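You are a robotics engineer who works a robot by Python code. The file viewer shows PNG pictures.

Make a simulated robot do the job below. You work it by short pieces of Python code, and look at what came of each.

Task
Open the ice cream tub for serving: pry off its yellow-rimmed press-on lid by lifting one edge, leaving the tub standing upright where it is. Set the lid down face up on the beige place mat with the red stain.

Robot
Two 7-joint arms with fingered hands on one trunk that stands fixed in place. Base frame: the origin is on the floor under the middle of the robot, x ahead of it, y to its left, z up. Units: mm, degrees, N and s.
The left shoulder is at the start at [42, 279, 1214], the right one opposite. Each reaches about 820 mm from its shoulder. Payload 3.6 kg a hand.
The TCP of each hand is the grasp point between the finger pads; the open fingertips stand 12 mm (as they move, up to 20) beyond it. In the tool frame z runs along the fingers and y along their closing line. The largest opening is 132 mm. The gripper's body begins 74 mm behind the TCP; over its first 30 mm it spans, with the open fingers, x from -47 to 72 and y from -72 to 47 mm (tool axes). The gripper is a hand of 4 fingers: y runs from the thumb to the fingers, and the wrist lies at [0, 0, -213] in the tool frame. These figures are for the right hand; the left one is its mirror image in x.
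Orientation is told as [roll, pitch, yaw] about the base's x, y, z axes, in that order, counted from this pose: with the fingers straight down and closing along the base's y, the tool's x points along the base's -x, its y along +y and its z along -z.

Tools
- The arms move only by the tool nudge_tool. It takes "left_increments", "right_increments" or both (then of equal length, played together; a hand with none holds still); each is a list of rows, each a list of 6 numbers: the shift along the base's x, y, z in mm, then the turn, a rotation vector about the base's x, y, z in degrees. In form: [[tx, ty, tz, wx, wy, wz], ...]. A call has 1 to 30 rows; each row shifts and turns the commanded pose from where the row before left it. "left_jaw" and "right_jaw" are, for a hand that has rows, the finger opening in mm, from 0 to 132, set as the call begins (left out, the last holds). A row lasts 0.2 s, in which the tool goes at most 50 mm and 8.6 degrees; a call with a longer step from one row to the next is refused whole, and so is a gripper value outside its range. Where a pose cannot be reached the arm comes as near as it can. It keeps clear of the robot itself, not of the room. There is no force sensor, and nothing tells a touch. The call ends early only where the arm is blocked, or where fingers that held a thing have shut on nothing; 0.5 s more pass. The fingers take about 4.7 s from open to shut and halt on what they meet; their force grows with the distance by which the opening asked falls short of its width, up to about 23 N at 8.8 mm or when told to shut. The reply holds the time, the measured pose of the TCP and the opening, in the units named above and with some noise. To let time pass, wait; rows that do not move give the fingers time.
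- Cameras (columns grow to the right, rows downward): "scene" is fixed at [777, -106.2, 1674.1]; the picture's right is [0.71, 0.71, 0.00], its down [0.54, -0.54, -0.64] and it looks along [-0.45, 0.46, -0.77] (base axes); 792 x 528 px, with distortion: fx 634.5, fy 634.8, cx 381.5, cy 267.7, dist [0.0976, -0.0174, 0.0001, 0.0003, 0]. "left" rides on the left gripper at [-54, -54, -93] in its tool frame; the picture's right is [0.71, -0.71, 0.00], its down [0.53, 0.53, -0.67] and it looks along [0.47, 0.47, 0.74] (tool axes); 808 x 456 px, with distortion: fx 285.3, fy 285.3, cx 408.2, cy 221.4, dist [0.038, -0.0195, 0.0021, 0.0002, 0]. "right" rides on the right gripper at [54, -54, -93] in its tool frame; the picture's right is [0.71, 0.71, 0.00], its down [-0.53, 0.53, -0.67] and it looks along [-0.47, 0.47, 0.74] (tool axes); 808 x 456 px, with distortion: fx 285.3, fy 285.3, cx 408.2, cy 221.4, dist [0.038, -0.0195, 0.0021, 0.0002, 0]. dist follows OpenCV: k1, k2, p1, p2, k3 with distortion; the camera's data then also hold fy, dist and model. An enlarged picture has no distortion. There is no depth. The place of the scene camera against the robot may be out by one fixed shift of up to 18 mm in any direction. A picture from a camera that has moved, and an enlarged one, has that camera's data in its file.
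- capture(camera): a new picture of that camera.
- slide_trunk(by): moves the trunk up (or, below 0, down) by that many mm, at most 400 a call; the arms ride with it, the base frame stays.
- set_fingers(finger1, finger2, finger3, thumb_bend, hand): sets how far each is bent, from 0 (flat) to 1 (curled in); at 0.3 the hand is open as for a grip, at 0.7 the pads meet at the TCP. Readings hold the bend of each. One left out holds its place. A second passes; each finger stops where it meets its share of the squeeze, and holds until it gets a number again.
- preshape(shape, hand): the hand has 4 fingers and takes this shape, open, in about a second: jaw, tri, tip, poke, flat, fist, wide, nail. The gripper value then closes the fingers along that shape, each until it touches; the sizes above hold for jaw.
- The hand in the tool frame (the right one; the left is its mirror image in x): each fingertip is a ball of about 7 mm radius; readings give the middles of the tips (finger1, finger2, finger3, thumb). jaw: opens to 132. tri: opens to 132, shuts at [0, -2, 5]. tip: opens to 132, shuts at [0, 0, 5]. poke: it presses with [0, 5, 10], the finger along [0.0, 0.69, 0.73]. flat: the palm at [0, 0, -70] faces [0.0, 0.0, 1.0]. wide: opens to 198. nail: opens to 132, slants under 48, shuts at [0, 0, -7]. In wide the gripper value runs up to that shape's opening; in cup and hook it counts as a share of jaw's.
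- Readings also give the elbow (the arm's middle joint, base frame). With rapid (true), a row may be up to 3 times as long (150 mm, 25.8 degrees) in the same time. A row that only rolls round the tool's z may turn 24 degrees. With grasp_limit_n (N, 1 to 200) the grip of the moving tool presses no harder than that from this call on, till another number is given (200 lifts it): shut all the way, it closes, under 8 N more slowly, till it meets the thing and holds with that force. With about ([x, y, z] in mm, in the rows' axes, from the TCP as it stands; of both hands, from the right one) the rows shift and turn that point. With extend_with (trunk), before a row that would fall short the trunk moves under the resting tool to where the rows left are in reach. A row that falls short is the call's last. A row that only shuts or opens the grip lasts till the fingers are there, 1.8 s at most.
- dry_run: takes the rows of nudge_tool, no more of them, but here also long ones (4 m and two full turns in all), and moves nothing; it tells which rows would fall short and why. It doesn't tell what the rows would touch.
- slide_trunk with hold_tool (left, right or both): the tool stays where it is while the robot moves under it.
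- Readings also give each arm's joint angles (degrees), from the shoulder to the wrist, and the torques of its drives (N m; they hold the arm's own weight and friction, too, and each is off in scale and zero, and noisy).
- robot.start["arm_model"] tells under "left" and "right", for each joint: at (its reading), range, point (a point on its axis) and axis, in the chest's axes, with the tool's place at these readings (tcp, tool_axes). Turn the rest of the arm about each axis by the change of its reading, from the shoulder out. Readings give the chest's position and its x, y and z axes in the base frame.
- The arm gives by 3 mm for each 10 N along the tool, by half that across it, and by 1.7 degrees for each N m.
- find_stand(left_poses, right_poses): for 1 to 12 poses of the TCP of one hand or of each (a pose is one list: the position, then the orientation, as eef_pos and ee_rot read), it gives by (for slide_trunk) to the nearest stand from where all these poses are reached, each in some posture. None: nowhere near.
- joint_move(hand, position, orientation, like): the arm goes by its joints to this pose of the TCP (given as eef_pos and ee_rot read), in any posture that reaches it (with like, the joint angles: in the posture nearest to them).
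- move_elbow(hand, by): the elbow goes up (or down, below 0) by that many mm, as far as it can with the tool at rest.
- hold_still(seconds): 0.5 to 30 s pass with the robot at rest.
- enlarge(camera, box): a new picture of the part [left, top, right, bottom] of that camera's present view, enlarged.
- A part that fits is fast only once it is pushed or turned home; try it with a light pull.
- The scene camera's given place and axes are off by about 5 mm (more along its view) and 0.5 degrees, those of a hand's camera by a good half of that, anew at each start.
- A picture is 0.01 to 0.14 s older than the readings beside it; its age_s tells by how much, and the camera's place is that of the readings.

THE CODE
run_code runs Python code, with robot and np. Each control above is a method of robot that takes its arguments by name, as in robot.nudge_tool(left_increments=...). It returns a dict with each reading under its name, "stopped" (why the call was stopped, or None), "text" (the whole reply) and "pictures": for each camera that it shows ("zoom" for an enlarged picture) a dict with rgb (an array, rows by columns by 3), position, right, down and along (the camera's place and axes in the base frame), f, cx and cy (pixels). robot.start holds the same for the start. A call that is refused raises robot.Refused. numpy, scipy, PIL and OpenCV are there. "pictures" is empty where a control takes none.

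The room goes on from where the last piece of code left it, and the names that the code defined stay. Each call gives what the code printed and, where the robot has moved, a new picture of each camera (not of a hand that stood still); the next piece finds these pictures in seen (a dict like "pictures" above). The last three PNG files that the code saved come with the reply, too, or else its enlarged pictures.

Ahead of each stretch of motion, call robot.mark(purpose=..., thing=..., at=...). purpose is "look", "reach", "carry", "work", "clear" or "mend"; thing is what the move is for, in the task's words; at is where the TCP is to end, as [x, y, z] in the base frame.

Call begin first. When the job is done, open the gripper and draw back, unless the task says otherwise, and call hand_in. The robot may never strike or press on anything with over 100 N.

Request:
begin()

```text
The code runs in /workdir/runs/start0.
time_s: 0.0
left_eef_pos: [359.9, 383.2, 1196.5]
left_ee_rot: [0.0, -0.1, 0.0]
left_width: 132.1
left_shape: jaw
left_bend: [0.3, 0.3, 0.3, 0.3]
left_fingertips: [[-72.9, -0.4, 5.1], [0.0, 73.0, 4.9], [72.2, -0.4, 5.1], [0.2, -72.4, 4.8]]
left_joint angles: [70.8, 86.5, -33.7, 111.1, -68.2, 115.2, -41.5]
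left_joint torques: [12.64, 4.85, 4.1, -0.7, -0.06, 0.11, 0.07]
left_elbow: [168.0, 558.0, 1278.9]
right_eef_pos: [353.4, 38.9, 1228.1]
right_ee_rot: [0.0, 0.1, 0.1]
right_width: 131.8
right_shape: jaw
right_bend: [0.3, 0.3, 0.3, 0.3]
right_fingertips: [[72.0, 0.3, 4.7], [-0.3, 72.0, 5.1], [-71.9, 0.5, 5.2], [0.3, -72.2, 4.8]]
right_joint angles: [107.2, 17.7, -49.8, 82.3, 103.8, -113.6, 3.0]
right_joint torques: [12.51, 4.76, 6.34, -0.01, 0.06, 0.19, -0.09]
right_elbow: [340.2, -223.4, 1325.5]
trunk travel left (down, up): [-477.0, 198.0]
chest position: [5.0, 0.4, 1200.2]
chest axes: [[0.9999, -0.0001, -0.0151], [0.0001, 1.0, -0.0001], [0.0151, 0.0001, 0.9999]]
at 0 s; pictures: scene, right, left
```

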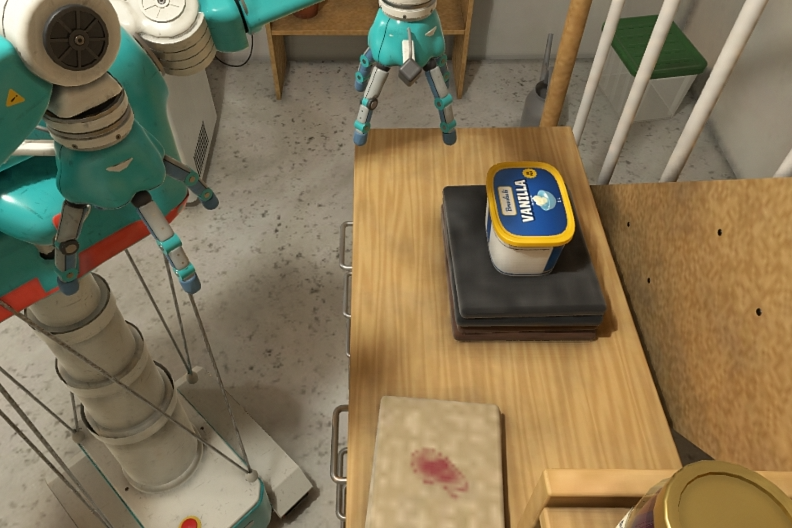

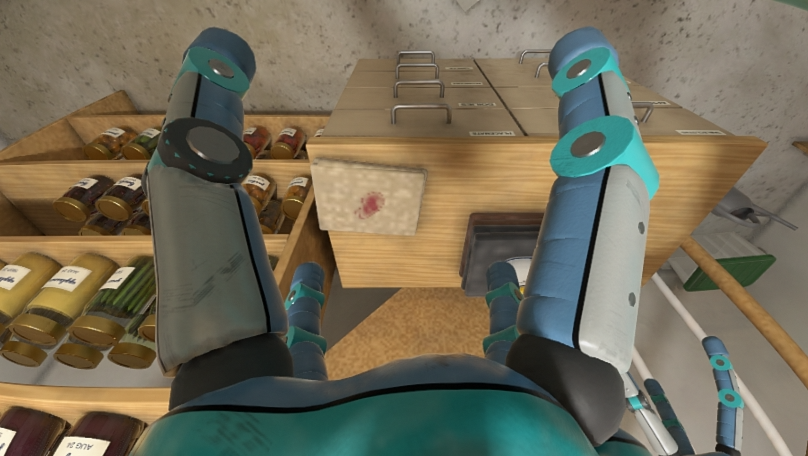

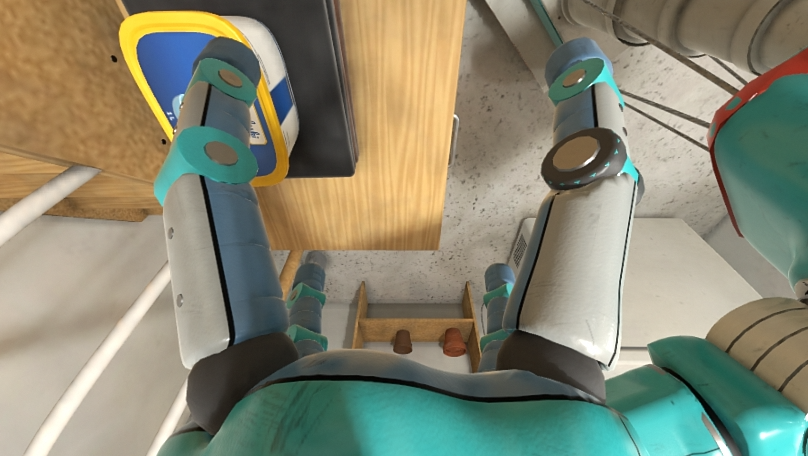

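```python
import json
s=robot.start
print(s.keys())
for k,v in s['pictures'].items():
    print(k,{a:b for a,b in v.items() if a!='rgb'})
print(s['arm_model'])
z=robot.enlarge(camera='scene',box=[430,140,630,350])
print({a:b for a,b in z['pictures']['zoom'].items() if a!='rgb'}, z['pictures']['zoom']['rgb'].shape)
z1=robot.enlarge(camera='left',box=[100,0,380,200])
z2=robot.enlarge(camera='right',box=[290,130,570,320])
```

```text
dict_keys(['stopped', 'text', 'time_s', 'left_eef_pos', 'left_ee_rot', 'left_width', 'left_shape', 'left_bend', 'left_fingertips', 'left_joint angles', 'left_joint torques', 'left_elbow', 'right_eef_pos', 'right_ee_rot', 'right_width', 'right_shape', 'right_bend', 'right_fingertips', 'right_joint angles', 'right_joint torques', 'right_elbow', 'trunk travel left (down, up)', 'chest position', 'chest axes', 'pictures', 'arm_model'])
scene {'position': array([ 777. , -106.2, 1674.1]), 'right': array([0.7087, 0.7055, 0.    ]), 'down': array([ 0.5408, -0.5432, -0.6423]), 'along': array([-0.4532,  0.4552, -0.7664]), 'f': 634.5, 'cx': 381.5, 'cy': 267.7, 'fy': 634.8, 'dist': array([ 0.0976, -0.0174,  0.0001,  0.0003,  0.    ]), 'model': 'radial', 'age_s': 0.059}
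right {'position': array([ 298.1,  -14.8, 1321.9]), 'right': array([-7.082e-01,  7.060e-01, -3.000e-04]), 'down': array([0.5254, 0.5272, 0.6677]), 'along': array([ 0.4716,  0.4728, -0.7444]), 'f': 285.3, 'cx': 408.2, 'cy': 221.4, 'fy': 285.3, 'dist': array([ 0.038 , -0.0195,  0.0021,  0.0002,  0.    ]), 'model': 'radial', 'age_s': 0.02}
left {'position': array([ 413.7,  329.3, 1290.3]), 'right': array([-0.706 , -0.7082,  0.0014]), 'down': array([-0.5259,  0.5256,  0.6687]), 'along': array([-0.4743,  0.4714, -0.7435]), 'f': 285.3, 'cx': 408.2, 'cy': 221.4, 'fy': 285.3, 'dist': array([ 0.038 , -0.0195,  0.0021,  0.0002,  0.    ]), 'model': 'radial', 'age_s': 0.023}
{'left': {'at': [70.8, 86.5, -33.69, 111.07, -68.17, 115.23, -41.46], 'range': [[-66.0, 170.0], [-23.0, 147.0], [-147.0, 147.0], [2.0, 144.0], [-164.0, 164.0], [-115.0, 115.0], [-172.0, 172.0]], 'point': [[19.0, 214.5, 1.5], [38.0, 278.5, 14.4], [69.2, 365.4, 29.9], [164.3, 557.3, 81.6], [236.0, 516.2, 131.8], [352.0, 383.5, 217.0], [352.8, 383.5, 162.1]], 'axis': [[0.0002, -0.9553, -0.2956], [0.3282, -0.2791, 0.9024], [-0.3335, -0.9281, -0.1658], [0.5534, -0.0503, -0.8314], [-0.5924, 0.6779, -0.4353], [0.7493, 0.6621, 0.0115], [-0.0152, -0.0001, 0.9999]], 'slides': [False, False, False, False, False, False, False], 'tcp': [355.2, 383.5, 4.2], 'tool_axes': [[-0.9999, -0.0001, -0.0152], [-0.0001, 1.0, 0.0001], [0.0152, 0.0001, -0.9999]]}, 'right': {'at': [107.15, 17.7, -49.79, 82.26, 103.83, -113.65, 2.95], 'range': [[-66.0, 170.0], [-23.0, 147.0], [-147.0, 147.0], [2.0, 144.0], [-164.0, 164.0], [-115.0, 115.0], [-172.0, 172.0]], 'point': [[19.0, -214.7, 1.5], [38.2, -275.0, 26.4], [127.6, -267.6, 53.1], [330.9, -223.8, 126.0], [354.2, -140.8, 169.7], [343.7, 38.3, 248.1], [344.5, 38.3, 193.1]], 'axis': [[-0.0002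, -0.9554, 0.2955], [0.2957, -0.2823, -0.9126], [0.9553, 0.0787, 0.2851], [-0.2314, -0.4016, 0.8861], [-0.0539, 0.9147, 0.4005], [0.9985, 0.0524, 0.0147], [0.0147, 0.0002, -0.9999]], 'slides': [False, False, False, False, False, False, False], 'tcp': [346.8, 38.3, 35.3], 'tool_axes': [[-0.9999, -0.0009, -0.0147], [-0.0009, 1.0, 0.0001], [0.0147, 0.0002, -0.9999]]}}
{'position': array([ 777. , -106.2, 1674.1]), 'right': array([0.7087, 0.7055, 0.    ]), 'down': array([ 0.5408, -0.5432, -0.6423]), 'along': array([-0.4532,  0.4552, -0.7664]), 'f': 1588.7, 'cx': 28.8, 'cy': 318.2, 'age_s': 0.059} (524, 792, 3)
at 0 s; pictures: 002_zoom.png, 003_zoom.png, 004_zoom.png
```

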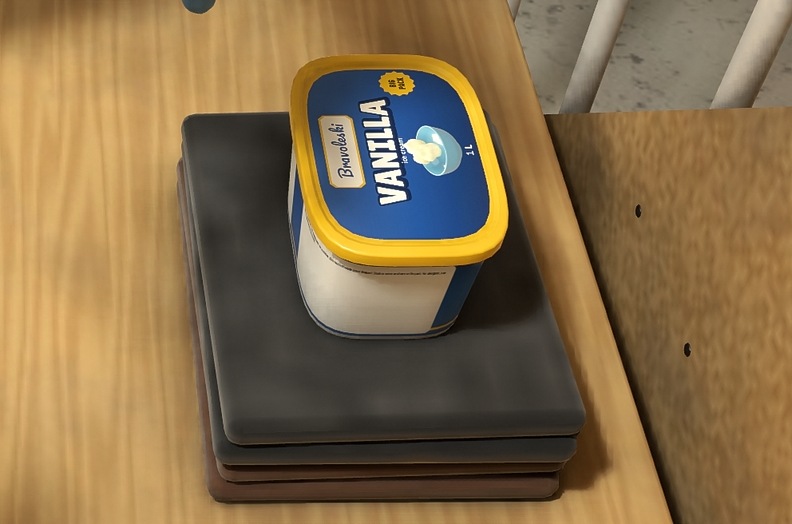

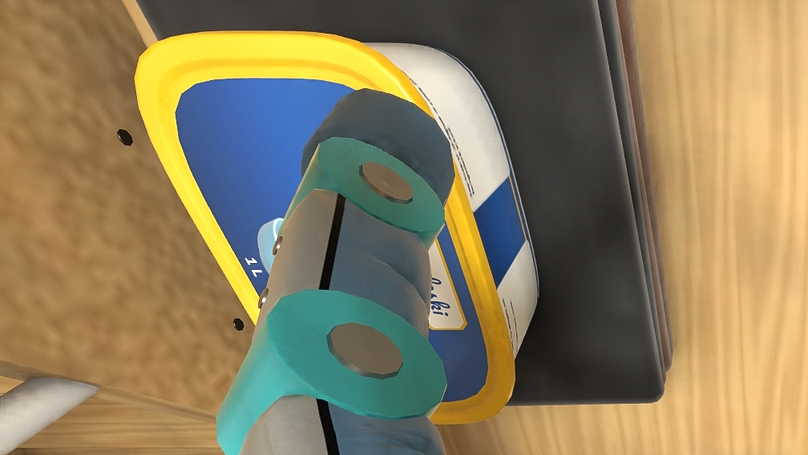

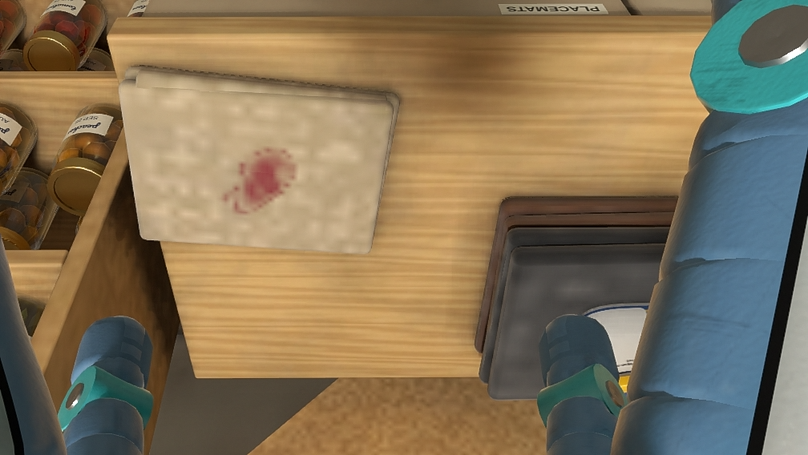

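```python
import cv2
from PIL import Image
from scipy.spatial.transform import Rotation as Rot
from scipy.optimize import least_squares
np.set_printoptions(precision=1,suppress=True,linewidth=160)
def ray(p,uv):
    K=np.array([[p['f'],0,p['cx']],[0,p.get('fy',p['f']),p['cy']],[0,0,1.]])
    d=np.array(p.get('dist',np.zeros(5)),float)
    n=cv2.undistortPoints(np.array([[uv]],float),K,d)[0,0]
    r=n[0]*p['right']+n[1]*p['down']+p['along']
    return np.array(p['position'],float),r/np.linalg.norm(r)
def proj(p,X):
    X=np.atleast_2d(np.array(X,float))-p['position']
    c=np.stack([X@p['right'],X@p['down'],X@p['along']],1)
    K=np.array([[p['f'],0,p['cx']],[0,p.get('fy',p['f']),p['cy']],[0,0,1.]])
    d=np.array(p.get('dist',np.zeros(5)),float)
    return cv2.projectPoints(c,np.zeros(3),np.zeros(3),K,d)[0][:,0]
def tri(*obs):
    A=np.zeros((3,3));b=np.zeros(3);rs=[]
    for p,uv in obs:
        o,r=ray(p,uv);M=np.eye(3)-np.outer(r,r);A+=M;b+=M@o;rs.append((o,M))
    X=np.linalg.solve(A,b)
    return X,[round(float(np.linalg.norm(M@(X-o))),1) for o,M in rs]
def onz(p,uv,z):
    o,r=ray(p,uv);return o+r*(z-o[2])/r[2]
S0=s['pictures']['scene'];L0=s['pictures']['left'];R0=s['pictures']['right']
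ZS=z['pictures']['zoom'];ZL=z1['pictures']['zoom'];ZR=z2['pictures']['zoom']
print('table corner',tri((S0,(355,128)),(L0,(439,250)),(R0,(767,141))))
print('stain',tri((S0,(436,467)),(ZR,(264,180))))
print('stack corner far-left',tri((ZS,(185,117)),(ZL,(660,398))))
print('stack corner near-left',tri((ZS,(229,432)),(ZR,(516,250))))
print('mat corner',tri((S0,(382,398)),(ZR,(392,102))), tri((S0,(499,405)),(ZR,(371,252))))
print('1L',tri((ZS,(470,151)),(ZL,(253,266))))
print('label corner',tri((ZS,(320,117)),(ZL,(466,327))))
za=robot.enlarge(camera='scene',box=[465,155,600,280])['pictures']['zoom']
zb=robot.enlarge(camera='scene',box=[475,205,590,285])['pictures']['zoom']
zc=robot.enlarge(camera='right',box=[450,205,580,315])['pictures']['zoom']
```

```text
table corner (array([ -2.9, 622.1, 836.4]), [19.7, 13.7, 9.5])
stain (array([593.5, 178. , 887.4]), [2.1, 2.1])
stack corner far-left (array([312.9, 518.2, 965.6]), [10.1, 10.1])
stack corner near-left (array([478.8, 356.2, 926.1]), [2.4, 2.4])
mat corner (array([473.7, 200.9, 879.7]), [2.0, 2.0]) (array([594.9, 306. , 878.8]), [0.3, 0.3])
1L (array([ 489.6,  547.1, 1034.3]), [3.4, 3.4])
label corner (array([ 416.3,  502.5, 1043.8]), [5.7, 5.7])
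at 0 s; pictures: 005_zoom.png, 006_zoom.png, 007_zoom.png
```

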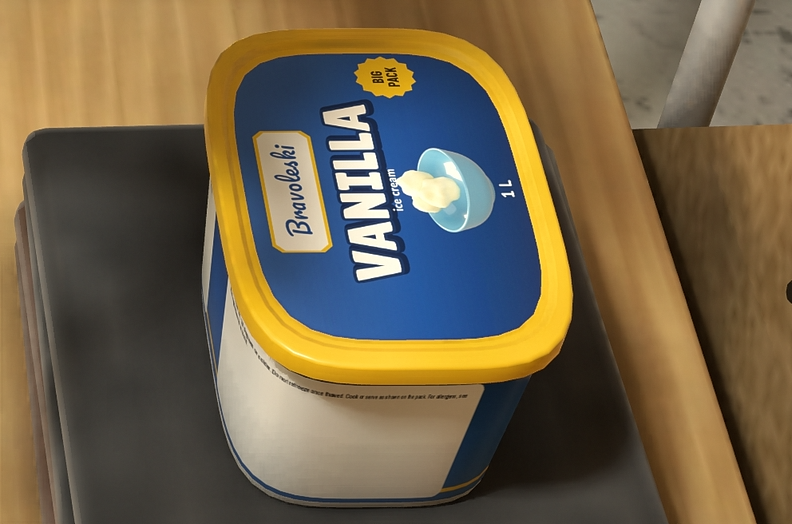

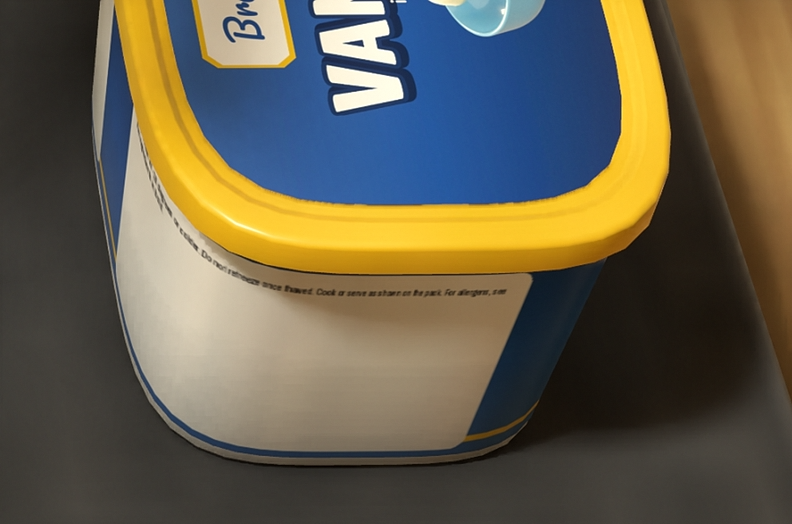

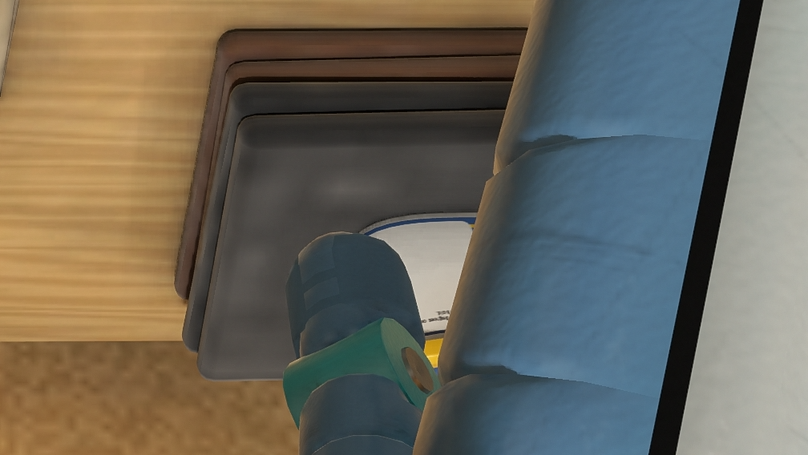

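```python
R_HOME=np.diag([-1.,1,-1])
def Rtool(rpy): return Rot.from_euler('xyz',rpy,degrees=True).as_matrix()@R_HOME
def rpy_of(R): return Rot.from_matrix(R@R_HOME.T).as_euler('xyz',degrees=True)
def tips(r,h):
    return np.array(r[h+'_eef_pos'])+np.array(r[h+'_fingertips'])@Rtool(r[h+'_ee_rot']).T
def draw(p,pts,name,col=(255,0,0),lines=None,sc=1):
    im=np.ascontiguousarray(p['rgb'].astype(np.uint8))
    if sc!=1: im=cv2.resize(im,None,fx=sc,fy=sc,interpolation=cv2.INTER_CUBIC)
    else: im=im.copy()
    if pts is not None:
        for u in proj(p,pts):
            cv2.circle(im,(int(round(u[0]*sc)),int(round(u[1]*sc))),2,col,-1)
    for l in (lines or []):
        cv2.polylines(im,[np.round(proj(p,l)*sc).astype(np.int32)],True,(0,255,0),1)
    Image.fromarray(im).save(name)
TL=tips(s,'left');TR=tips(s,'right')
print(TL,TR)
zl=robot.enlarge(camera='scene',box=[325,45,485,155])['pictures']['zoom']
zr=robot.enlarge(camera='scene',box=[30,175,230,305])['pictures']['zoom']
print(proj(zl,TL),proj(zr,TR))
draw(zl,TL,'a.png');draw(zr,TR,'b.png');draw(L0,TL,'c.png')
```

```text
[[ 432.8  382.8 1191.5]
 [ 359.9  456.2 1191.6]
 [ 287.7  382.8 1191.3]
 [ 359.7  310.8 1191.7]] [[ 281.4   39.1 1223.5]
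 [ 353.6  110.9 1223. ]
 [ 425.3   39.5 1222.8]
 [ 353.2  -33.3 1223.3]]
[[698.3 483.8]
 [664.9 231.8]
 [276.3 235.3]
 [276.7 481.8]] [[389.  140.3]
 [801.6 141.9]
 [736.3 465.7]
 [273.  466.9]]
at 0 s; pictures: a.png, b.png, c.png
```

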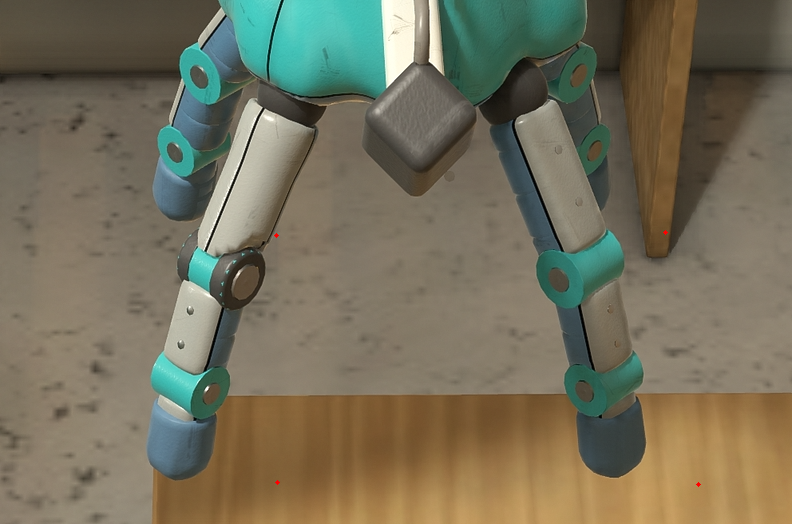

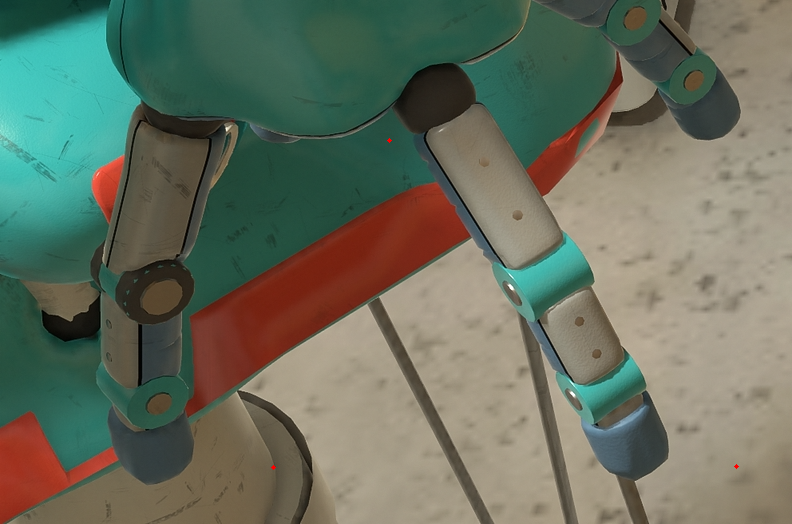

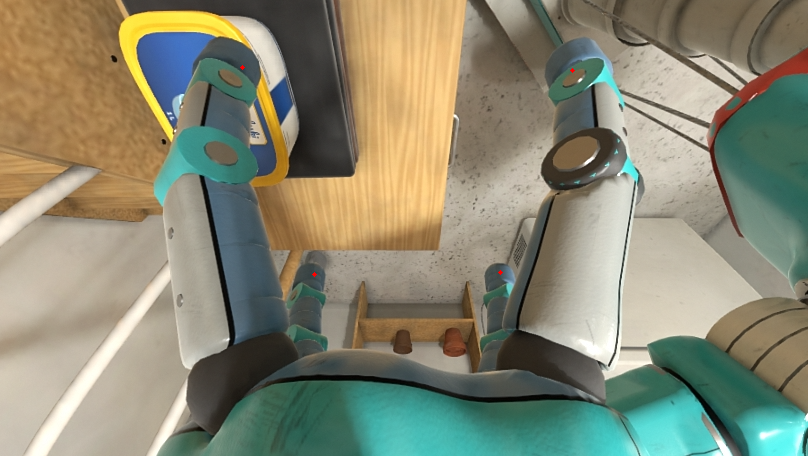

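```python
e1=robot.enlarge(camera='left',box=[230,90,490,260])['pictures']['zoom']
e2=robot.enlarge(camera='right',box=[620,90,800,200])['pictures']['zoom']
e3=robot.enlarge(camera='scene',box=[320,370,560,528])['pictures']['zoom']
```

```text
at 0 s; pictures: 010_zoom.png, 011_zoom.png, 012_zoom.png
```

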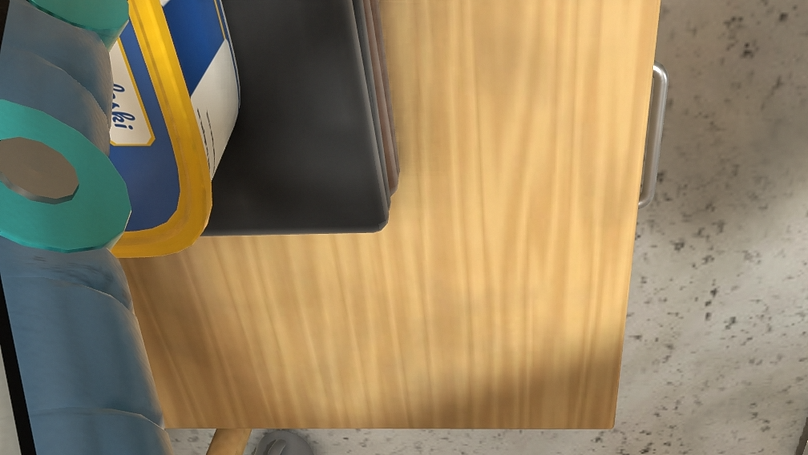

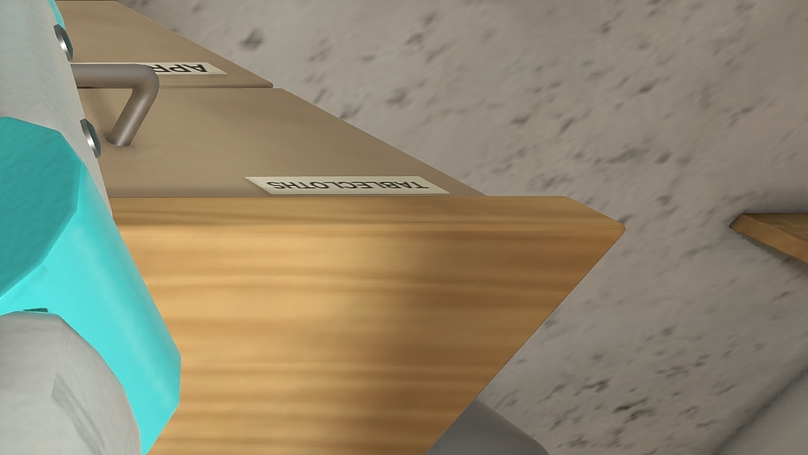

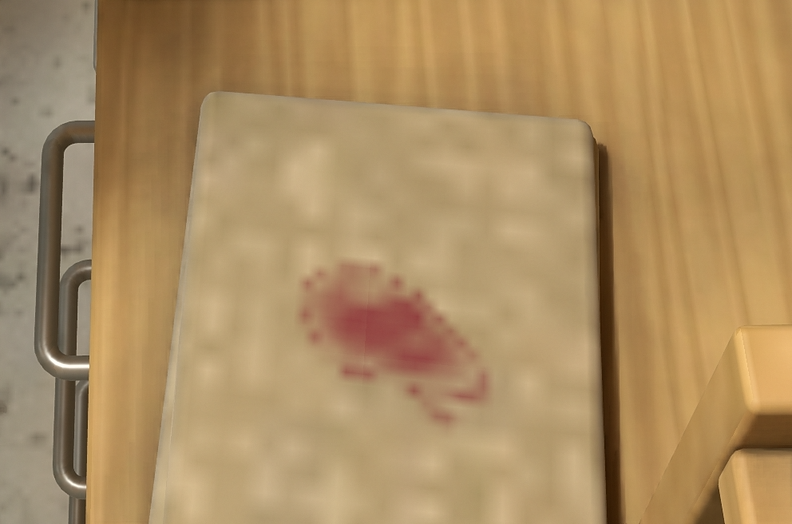

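```python
e4=robot.enlarge(camera='right',box=[305,150,440,245])['pictures']['zoom']
def adj(p,d):
    q=dict(p);R=Rot.from_rotvec(np.radians(d[3:6])).as_matrix()
    q['position']=p['position']+d[:3]
    for k in('right','down','along'):q[k]=R@p[k]
    return q
known=[(zl,(610,448),TL[0]),(zl,(186,192),TL[2]),(zl,(182,448),TL[3]),(zr,(708,109),TR[1]),(zr,(630,443),TR[2]),(zr,(153,445),TR[3])]
feats={'tabcorner':[(0,zl,(156,397)),(1,e1,(614,429)),(2,e2,(624,230))],
'stain':[(0,e3,(378,325)),(2,ZR,(264,180))],
'matc1':[(0,e3,(206,94)),(2,ZR,(392,103))],
'matc2':[(0,e3,(588,123)),(2,ZR,(370,252))],
'stackFL':[(0,ZS,(185,116)),(1,ZL,(660,400))],
'stackNL':[(0,ZS,(229,430)),(2,zc,(243,124))],
'stackNR':[(0,ZS,(583,420)),(2,zc,(202,376))],
'1L':[(0,za,(508,189)),(1,ZL,(253,266))],
'label':[(0,za,(254,134)),(1,ZL,(465,327))]}
names=list(feats)
X0=np.array([tri(*[(p,uv) for c,p,uv in feats[n]])[0] for n in names])
def res(x):
    D=x[:18].reshape(3,6);X=x[18:].reshape(-1,3);r=[]
    r+=list(D[0]/[12,12,12,.4,.4,.4])+list(D[1]/[2,2,2,.25,.25,.25])+list(D[2]/[2,2,2,.25,.25,.25])
    for p,uv,P in known:
        o,d=ray(adj(p,D[0]),uv);r+=list(np.cross(P-o,d)/1.5)
    for n,P in zip(names,X):
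        for c,p,uv in feats[n]:
            o,d=ray(adj(p,D[c]),uv);r+=list(np.cross(P-o,d)/1.0)
    g=dict(zip(names,X))
    r+=[(g['1L'][2]-g['label'][2])/.5,(g['stackFL'][2]-g['stackNL'][2])/2,(g['stackNR'][2]-g['stackNL'][2])/2,(g['matc1'][2]-g['stain'][2])/2,(g['matc2'][2]-g['stain'][2])/2]
    return np.array(r)
sol=least_squares(res,np.r_[np.zeros(18),X0.ravel()],diff_step=None)
D=sol.x[:18].reshape(3,6);print(np.round(D,2),sol.cost)
for n,P in zip(names,sol.x[18:].reshape(-1,3)):print(n,P)
```

```text
[[11.8 13.9 -8.9 -0.1 -0.2 -0.3]
 [-0.8 -0.7  0.1 -0.1  0.1  0.1]
 [ 0.6  2.2  0.   0.2  0.1 -0.1]] 19.44363620345986
tabcorner [  7.9 626.6 837.9]
stain [608.  192.9 863.6]
matc1 [484.6 218.2 859.6]
matc2 [609.5 321.7 861.2]
stackFL [297.6 563.1 908. ]
stackNL [491.6 377.2 907.8]
stackNR [635.7 530.4 909.5]
1L [ 498.7  578.5 1002.3]
label [ 417.3  538.3 1002.3]
at 0 s; pictures: 013_zoom.png
```

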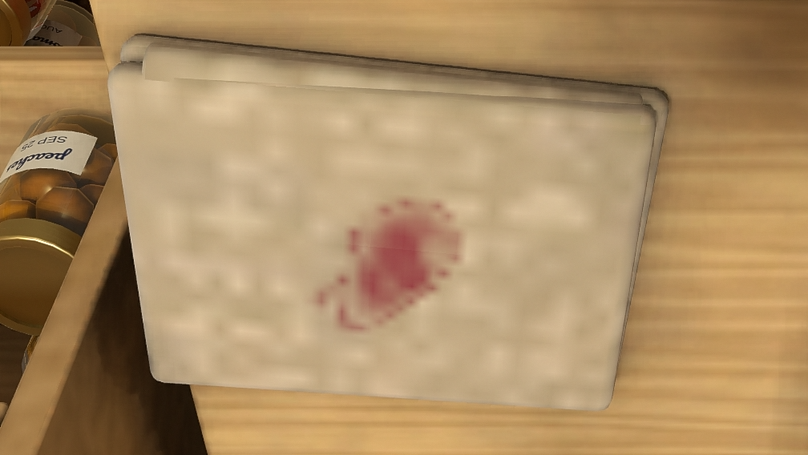

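```python
zaA=adj(za,D[0]);zbA=adj(zb,D[0]);ZLA=adj(ZL,D[1]);S0A=adj(S0,D[0]);L0A=adj(L0,D[1]);R0A=adj(R0,D[2]);zcA=adj(zc,D[2]);e4A=adj(e4,D[2]);ZSA=adj(ZS,D[0])
def ortho(p,c,z,half=130,sc=3,ang=45):
    a=np.radians(ang);U=np.array([np.cos(a),np.sin(a)]);V=np.array([-np.sin(a),np.cos(a)])
    g=np.arange(-half*sc,half*sc)/sc
    uu,vv=np.meshgrid(g,-g)
    P=np.c_[np.array(c)[:2]+uu.reshape(-1,1)*U+vv.reshape(-1,1)*V,np.full(uu.size,z)]
    m=proj(p,P).reshape(len(g),len(g),2).astype(np.float32)
    return cv2.remap(np.ascontiguousarray(p['rgb'].astype(np.uint8)),m[...,0],m[...,1],cv2.INTER_LINEAR)
Image.fromarray(np.hstack([ortho(zaA,[465,545],1003,110),ortho(ZLA,[465,545],1003,110)])).save('a.png')
print('mat corners',[onz(e4A,uv,862) for uv in [(108,75),(655,110),(608,409),(152,381)]])
print('table corners',[onz(S0A,uv,838) for uv in [(355,128),(572,126),(680,465),(347,527)]],[onz(R0A,uv,838) for uv in [(342,287),(308,145)]])
print('holes',tri((ZSA,(638,211)),(ZLA,(238,325))),tri((ZSA,(687,350)),(ZLA,(125,137))))
print('tub base', [onz(zbA,uv,909) for uv in [(170,428),(250,463),(350,466),(460,464),(510,440)]],[onz(ZLA,uv,909) for uv in [(410,43),(465,67),(510,160),(538,290)]],[onz(zcA,uv,909) for uv in [(370,224),(420,213),(470,212)]])
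```

```text
mat corners [array([619.1,  56.2, 862. ]), array([481.6, 216.7, 862. ]), array([609.4, 322.1, 862. ]), array([745.5, 159.1, 862. ])]
table corners [array([  5.8, 627.7, 838. ]), array([320.8, 942.4, 838. ]), array([824.9, 434.2, 838. ]), array([572.4,  68. , 838. ])] [array([917. , 339.8, 838. ]), array([601.7,  33.1, 838. ])]
holes (array([544.8, 791.5, 824.2]), [0.3, 0.3]) (array([636.6, 700.4, 823.6]), [0.4, 0.4])
tub base [array([479.5, 478. , 909. ]), array([499.4, 482.8, 909. ]), array([516.6, 498.4, 909. ]), array([534.6, 517. , 909. ]), array([538.7, 531.2, 909. ])] [array([508.3, 486.8, 909. ]), array([485. , 477.1, 909. ]), array([448.1, 499.1, 909. ]), array([399.3, 552.3, 909. ])] [array([487.3, 482.3, 909. ]), array([464. , 493.4, 909. ]), array([445. , 511.3, 909. ])]
at 0 s; pictures: a.png
```

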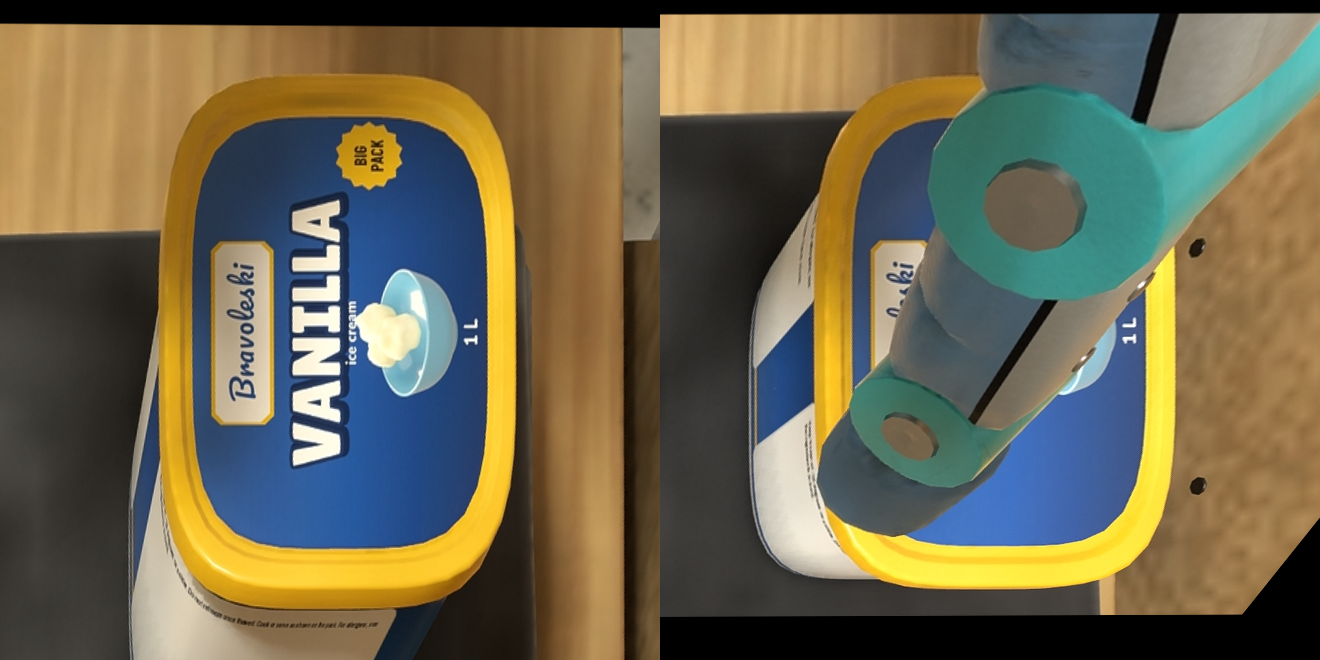

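```python
def Rzy(zv,yv):
    zv=np.array(zv,float);zv/=np.linalg.norm(zv);yv=np.array(yv,float);yv-=zv*(yv@zv);yv/=np.linalg.norm(yv)
    return np.c_[np.cross(yv,zv),yv,zv]
for P,zv in [([480,465,950],[.5,.86,0]),([470,440,950],[.5,.86,0]),([450,410,950],[.5,.86,0]),([495,518,955],[-.707,.707,0]),([467,546,955],[.707,.707,0])]:
    R=Rzy(zv,np.cross([0,0,1],zv))
    r=robot.find_stand(right_poses=[list(map(float,P))+list(map(float,rpy_of(R)))])
    print(P,r['text'])
for P in [[467,546,985,0,0,45],[467,546,985,0,0,-45],[610,190,875,0,0,45],[610,190,875,0,0,-45]]:
    print(P,robot.find_stand(left_poses=[P])['text'])
print(robot.dry_run(right_increments=[[120,420,-200,0,0,0]])['text'])
print([m for m in dir(robot) if not m.startswith('_')])
```

```text
solution.py:74: UserWarning: Gimbal lock detected. Setting third angle to zero since it is not possible to uniquely determine all angles.
[480, 465, 950] by: None
[470, 440, 950] by: None
[450, 410, 950] by: None
[495, 518, 955] by: None
[467, 546, 955] by: None
[467, 546, 985, 0, 0, 45] by: 0.0
[467, 546, 985, 0, 0, -45] by: 0.0
[610, 190, 875, 0, 0, 45] by: -200.0
[610, 190, 875, 0, 0, -45] by: -200.0
right hand would fall short: row 1 (row 1: the arm would meet the robot's body; short by 393.0 mm and 0.0 degrees; no clear posture reaches the last pose from here; with extend_with the robot looks for a place from which the rows are in reach)
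right fingertips at the last pose, as now bent (base frame): [[399.0, 458.0, 1025.0], [471.0, 530.0, 1025.0], [543.0, 458.0, 1025.0], [471.0, 385.0, 1025.0]]
['Refused', 'start']
at 0 s; pictures: scene
```

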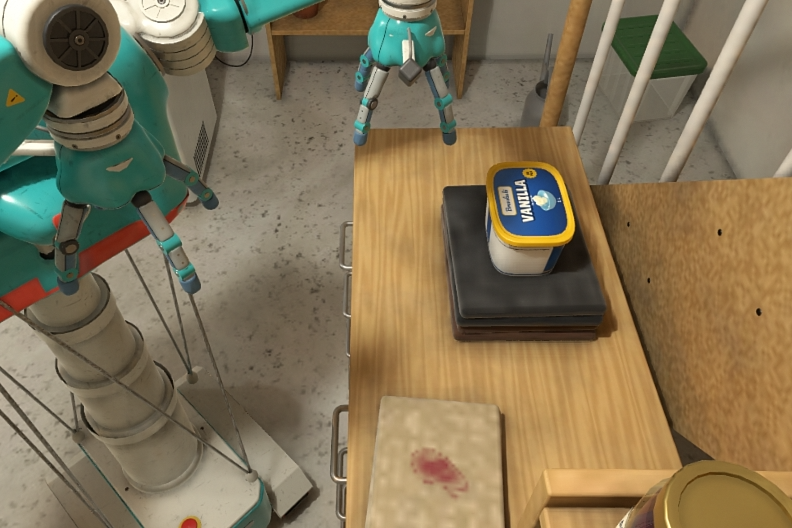

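```python
import warnings,time;warnings.filterwarnings('ignore')
def pose(P,R): return [float(x) for x in P]+[float(x) for x in rpy_of(R)]
t=time.time()
for x in (800,850,900,1000,1100):
    for zz in (950,750):
        R=Rzy([1,0,-.1],[0,1,0]);print(x,zz,robot.find_stand(right_poses=[pose([x,-279,zz],R)])['text'])
for P in ([490,470,960],[490,430,960],[490,390,960],[490,350,960],[490,300,960],[430,500,960]):
    out=[]
    for a in (60,75,90,105):
        zv=[np.cos(np.radians(a)),np.sin(np.radians(a)),-.1]
        R=Rzy(zv,np.cross([0,0,1],zv));out.append(robot.find_stand(right_poses=[pose(P,R)])['text'])
    print(P,out)
print(time.time()-t)
```

```text
800 950 by: -400.0
800 750 by: -400.0
850 950 by: -400.0
850 750 by: -400.0
900 950 by: None
900 750 by: -400.0
1000 950 by: None
1000 750 by: None
1100 950 by: None
1100 750 by: None
[490, 470, 960] ['by: None', 'by: None', 'by: None', 'by: None']
[490, 430, 960] ['by: None', 'by: None', 'by: None', 'by: None']
[490, 390, 960] ['by: None', 'by: None', 'by: None', 'by: None']
[490, 350, 960] ['by: None', 'by: None', 'by: None', 'by: None']
[490, 300, 960] ['by: -300.0', 'by: -300.0', 'by: -300.0', 'by: None']
[430, 500, 960] ['by: None', 'by: None', 'by: None', 'by: None']
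8.143528699874878
at 0 s; pictures: scene
```

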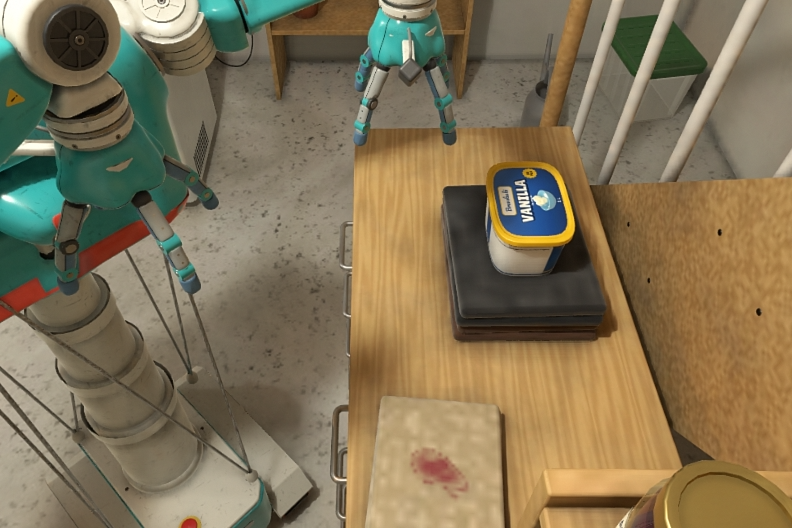

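```python
zlA=adj(zl,D[0]);zrA=adj(zr,D[0]);e3A=adj(e3,D[0])
def onplane(p,uv,n,c):
    o,r=ray(p,uv);n=np.array(n,float);return o+r*(c-o@n)/(r@n)
P0=np.array(s['left_eef_pos'])
for nm,uv,off in [('base',(515,92),0),('pip',(560,277),-9),('dip',(585,389),-8),('tip',(610,448),0)]:
    print(nm,onplane(zlA,uv,[0,1,0],382.8+off)-P0)
for nm,uv,off in [('base',(292,92),0),('pip',(245,283),9),('dip',(211,394),8),('tip',(182,448),0)]:
    print('thumb',nm,onplane(zlA,uv,[1,0,0],359.7+off)-P0)
f1=robot.enlarge(camera='right',box=[170,100,400,400])['pictures']['zoom']
f2=robot.enlarge(camera='scene',box=[480,400,792,528])['pictures']['zoom']
f3=robot.enlarge(camera='right',box=[600,320,790,456])['pictures']['zoom']
```

```text
base [36.1 -0.4 74.9]
pip [60.6 -9.4 41.9]
dip [70.1 -8.4 14.8]
tip [73.2 -0.4 -5.5]
thumb base [ -0.2 -35.4  74.5]
thumb pip [  8.8 -59.8  39.9]
thumb dip [  7.8 -70.4  13.6]
thumb tip [ -0.2 -72.8  -5.6]
at 0 s; pictures: 060_zoom.png, 061_zoom.png, 062_zoom.png
```

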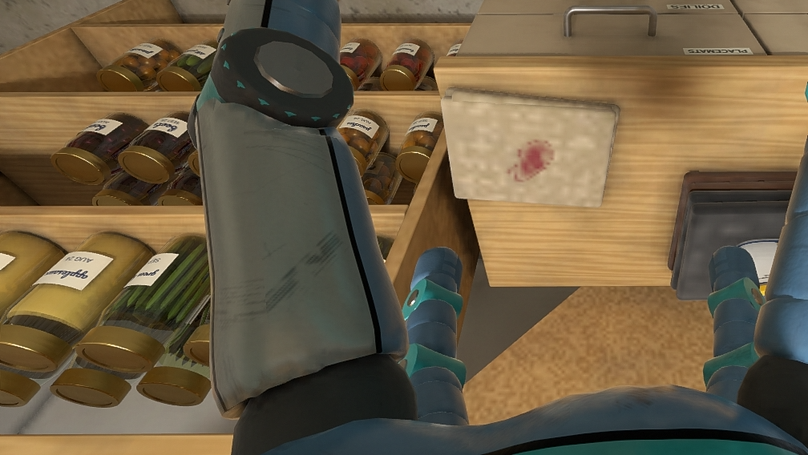

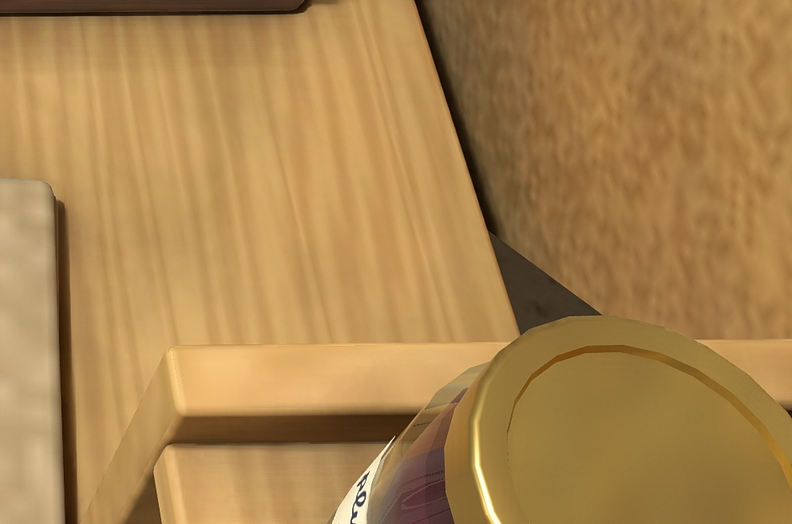

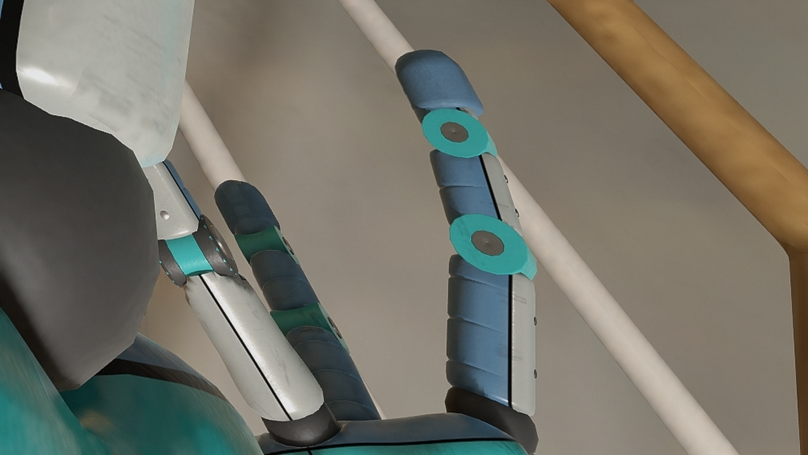

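```python
f1A=adj(f1,D[2]);f2A=adj(f2,D[0])
U=np.array([1,1,0])/2**.5;V=np.array([-1,1,0])/2**.5;Z=np.array([0,0,1.])
o,r1=ray(f1A,(447,150));o,r2=ray(f1A,(394,288));n=np.cross(r1,r2);n/=np.linalg.norm(n)
for uv in [(170,347),(85,515)]:
    X=onplane(f2A,uv,n,n@o);print('panel',X,X@U,X@V)
for X in [onz(e4A,uv,862) for uv in [(108,75),(655,110),(608,409),(152,381)]]:print('mat',X,X@U,X@V)
# lid silhouettes
def yellow(p):
    h=cv2.cvtColor(np.ascontiguousarray(p['rgb'].astype(np.uint8)),cv2.COLOR_RGB2HSV)
    return ((h[...,0]>17)&(h[...,0]<34)&(h[...,1]>178)&(h[...,2]>125)).astype(np.uint8)
def sup(c,yaw,a,b,nn,z,N=120):
    t=np.linspace(0,2*np.pi,N,endpoint=False)
    x=a*np.sign(np.cos(t))*abs(np.cos(t))**(2/nn);y=b*np.sign(np.sin(t))*abs(np.sin(t))**(2/nn)
    w=np.radians(yaw)
    return np.c_[c[0]+x*np.cos(w)-y*np.sin(w),c[1]+x*np.sin(w)+y*np.cos(w),np.full(N,z)]
def hullpts(p,keep=None):
    m=cv2.morphologyEx(yellow(p),cv2.MORPH_OPEN,np.ones((3,3)))
    cs=[c for c in cv2.findContours(m,cv2.RETR_EXTERNAL,cv2.CHAIN_APPROX_NONE)[0] if cv2.contourArea(c)>1500]
    a=np.vstack(cs);H=cv2.convexHull(a);a=a[:,0]
    return np.array([q for q in a[::6] if cv2.pointPolygonTest(H,(float(q[0]),float(q[1])),True)<1.5 and (keep is None or keep(q))],float)
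h1=hullpts(za);h2=hullpts(ZL,lambda q: not(250<q[0]<445 and q[1]>300))
def sil(p,x,pts):
    P=np.vstack([sup(x[:2],x[2],x[3]-1,x[4]-1,x[5],x[6]),sup(x[:2],x[2],x[3],x[4],x[5],x[6]-1.5),sup(x[:2],x[2],x[3],x[4],x[5],x[7])])
    H=cv2.convexHull(proj(p,P).astype(np.float32));k=((P.mean(0)-p['position'])@p['along'])/p['f']
    return [k*cv2.pointPolygonTest(H,(q[0],q[1]),True) for q in pts]
x0=np.array([467,546,45,58,84,4.5,1005,995.])
def fit(f,x0,eps=.05):
    def J(x):
        f0=f(x);return np.array([(f(x+eps*e)-f0)/eps for e in np.eye(len(x))]).T
    return least_squares(f,x0,J,loss='soft_l1',f_scale=.5)
so=fit(lambda x:np.array(sil(zaA,x,h1)+sil(ZLA,x,h2)),x0);LID=so.x;print(LID,np.std(so.fun))
x=LID
ls=[sup(x[:2],x[2],x[3],x[4],x[5],x[6]),sup(x[:2],x[2],x[3],x[4],x[5],x[7]),sup(x[:2],x[2],48,71,x[5],909)]
draw(zaA,None,'a.png',lines=ls);draw(ZLA,None,'b.png',lines=ls)
```

```text
panel [ 742.9  124.9 1211.1] 613.6384179788888 -436.9762970683355
panel [ 742.4  124.  1067. ] 612.6343666552127 -437.31828163619645
mat [619.1  56.2 862. ] 477.5413863008284 -397.9941358263672
mat [481.6 216.7 862. ] 493.74993397863864 -187.29655636032467
mat [609.4 322.1 862. ] 658.6671943283758 -203.13023117436626
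mat [745.5 159.1 862. ] 639.677450288172 -414.65023453518313
[ 467.4  547.7   45.    58.    85.1    4.  1003.5  994.6] 0.29400047062557727
at 0 s; pictures: a.png, b.png
```

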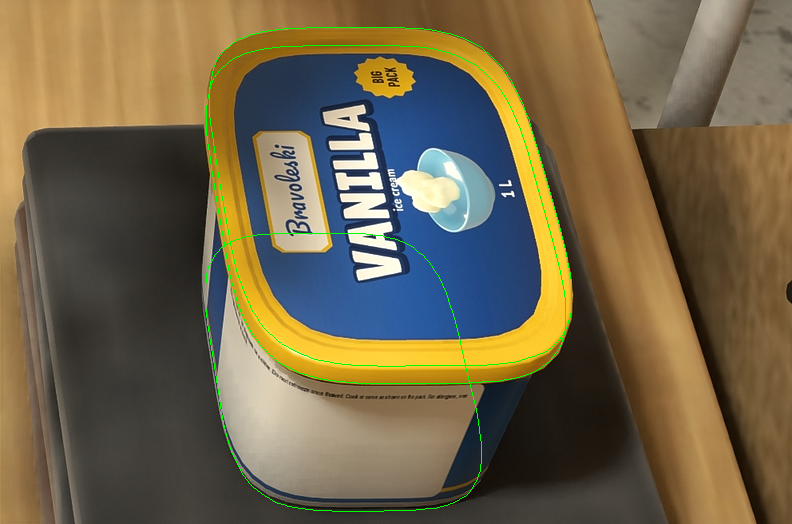

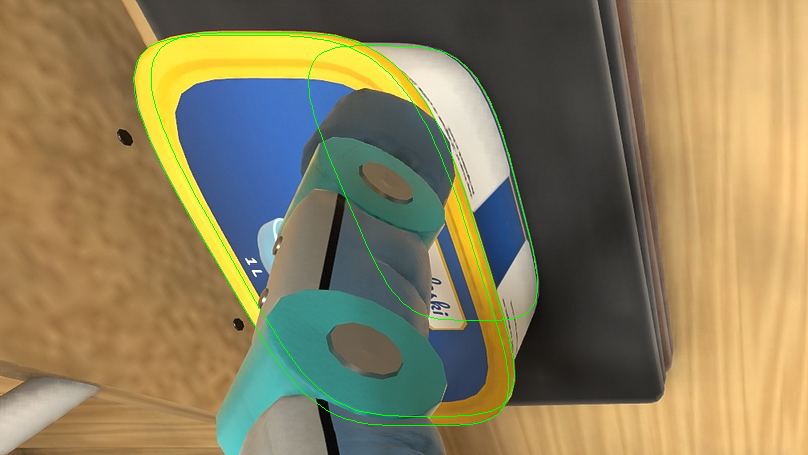

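```python
C=np.array([LID[0],LID[1],999.]);MAT=567*U-296*V+Z*867
print(MAT)
rows=[list(C+Z*50-P0)+[0,0,-45],[0,0,-50,0,0,0],[0,0,10]+list(-V*12),[0,0,50]+list(V*12),list(MAT+Z*90-C-Z*60)+[0,0,-4.5],[0,0,-90,0,0,0]]
rows=[[float(a) for a in r] for r in rows]
print(robot.dry_run(left_increments=rows)['text'])
print(robot.find_stand(left_poses=[[*map(float,C),0,0,-45],[*map(float,C+Z*60),0,0,-45],[*map(float,MAT),0,0,-49]])['text'])
AM=s['arm_model']['left']
def fk(q,cp,ca,full=False):
    R=np.eye(3);t=np.zeros(3);ps=[];ax=[]
    for i in range(7):
        a=np.array(AM['axis'][i]);a/=np.linalg.norm(a);p=np.array(AM['point'][i])
        ps.append(R@p+t);ax.append(R@a)
        Ri=Rot.from_rotvec(a*np.radians(q[i]-AM['at'][i])).as_matrix()
        t=t+R@(p-Ri@p);R=R@Ri
    Cm=np.array(ca).T
    P=Cm@(R@np.array(AM['tcp'])+t)+cp;Rt=Cm@R@np.array(AM['tool_axes']).T
    if full:return P,Rt,np.array(ps)@Cm.T+cp,np.array(ax)@Cm.T
    return P,Rt
print(fk(s['left_joint angles'],s['chest position'],s['chest axes']))
lo,hi=np.array(AM['range']).T
def ik(P,R,cp,ca,q0):
    f=lambda q:np.r_[fk(q,cp,ca)[0]-P,200*Rot.from_matrix(fk(q,cp,ca)[1]@R.T).as_rotvec(),.01*(q-q0)]
    so=least_squares(f,np.clip(q0,lo+1,hi-1),bounds=(lo,hi));return so.x,round(np.linalg.norm(so.fun[:6]),1)
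for dz in (0,-80,-120,-160):
    q=np.array(s['left_joint angles']);cp=np.array(s['chest position'])+Z*dz
    for P in (C+Z*60,C,MAT+Z*100,MAT):
        q,e=ik(P,Rtool([0,0,-45]),cp,s['chest axes'],q);print(dz,P,q,e)
```

```text
[610.2 191.6 867. ]
every row is in reach
left fingertips at the last pose, as now bent (base frame): [[657.0, 136.0, 864.0], [665.0, 239.0, 864.0], [562.0, 247.0, 864.0], [554.0, 145.0, 864.0]]
by: -100.0
(array([ 360.3,  383.8, 1198.9]), array([[-1.,  0.,  0.],
       [ 0.,  1.,  0.],
       [-0.,  0., -1.]]))
0 [ 467.4  547.7 1059. ] [  58.2   81.9  -45.5   76.7  -89.2   98.5 -126.7] 0.0
0 [467.4 547.7 999. ] [  52.    80.3  -46.9   77.7  -90.7   91.1 -126.4] 0.0
0 [610.2 191.6 967. ] [  78.5   27.4  -59.5   46.7 -103.8   92.2 -102.7] 0.0
0 [610.2 191.6 867. ] [  72.4   20.5  -62.2   35.6 -106.8   81.6 -108. ] 0.0
-80 [ 467.4  547.7 1059. ] [  68.8   81.7  -45.    71.6  -89.4  109.1 -128.4] 0.0
-80 [467.4 547.7 999. ] [  60.8   82.2  -45.6   75.8  -88.8  100.9 -127. ] 0.0
-80 [610.2 191.6 967. ] [  85.4   29.6  -57.8   46.8 -100.9   99.4 -102.4] 0.0
-80 [610.2 191.6 867. ] [  77.2   26.6  -60.4   45.6 -104.2   90.1 -103.2] 0.0
-120 [ 467.4  547.7 1059. ] [  75.5   80.6  -46.    67.2  -90.6  114.3 -129.9] 0.0
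-120 [467.4 547.7 999. ] [  66.5   82.3  -46.1   73.3  -88.6  106.  -127.8] 0.0
-120 [610.2 191.6 967. ] [  89.6   29.7  -57.4   44.3  -99.5  102.6 -103.5] 0.0
-120 [610.2 191.6 867. ] [  80.3   28.3  -59.6   47.4 -102.6   93.8 -102.3] 0.0
-160 [ 467.4  547.7 1059. ] [  89.    81.   -59.7   61.7  -86.3  115.  -132.4] 0.0
-160 [467.4 547.7 999. ] [  80.3   84.2  -60.2   69.9  -83.2  106.4 -129.4] 0.0
-160 [610.2 191.6 967. ] [  97.    30.5  -66.9   39.8  -89.5  102.2 -105.4] 0.0
-160 [610.2 191.6 867. ] [  87.1   31.1  -68.7   47.6  -92.1   93.2 -101.7] 0.0
at 0 s; pictures: scene
```

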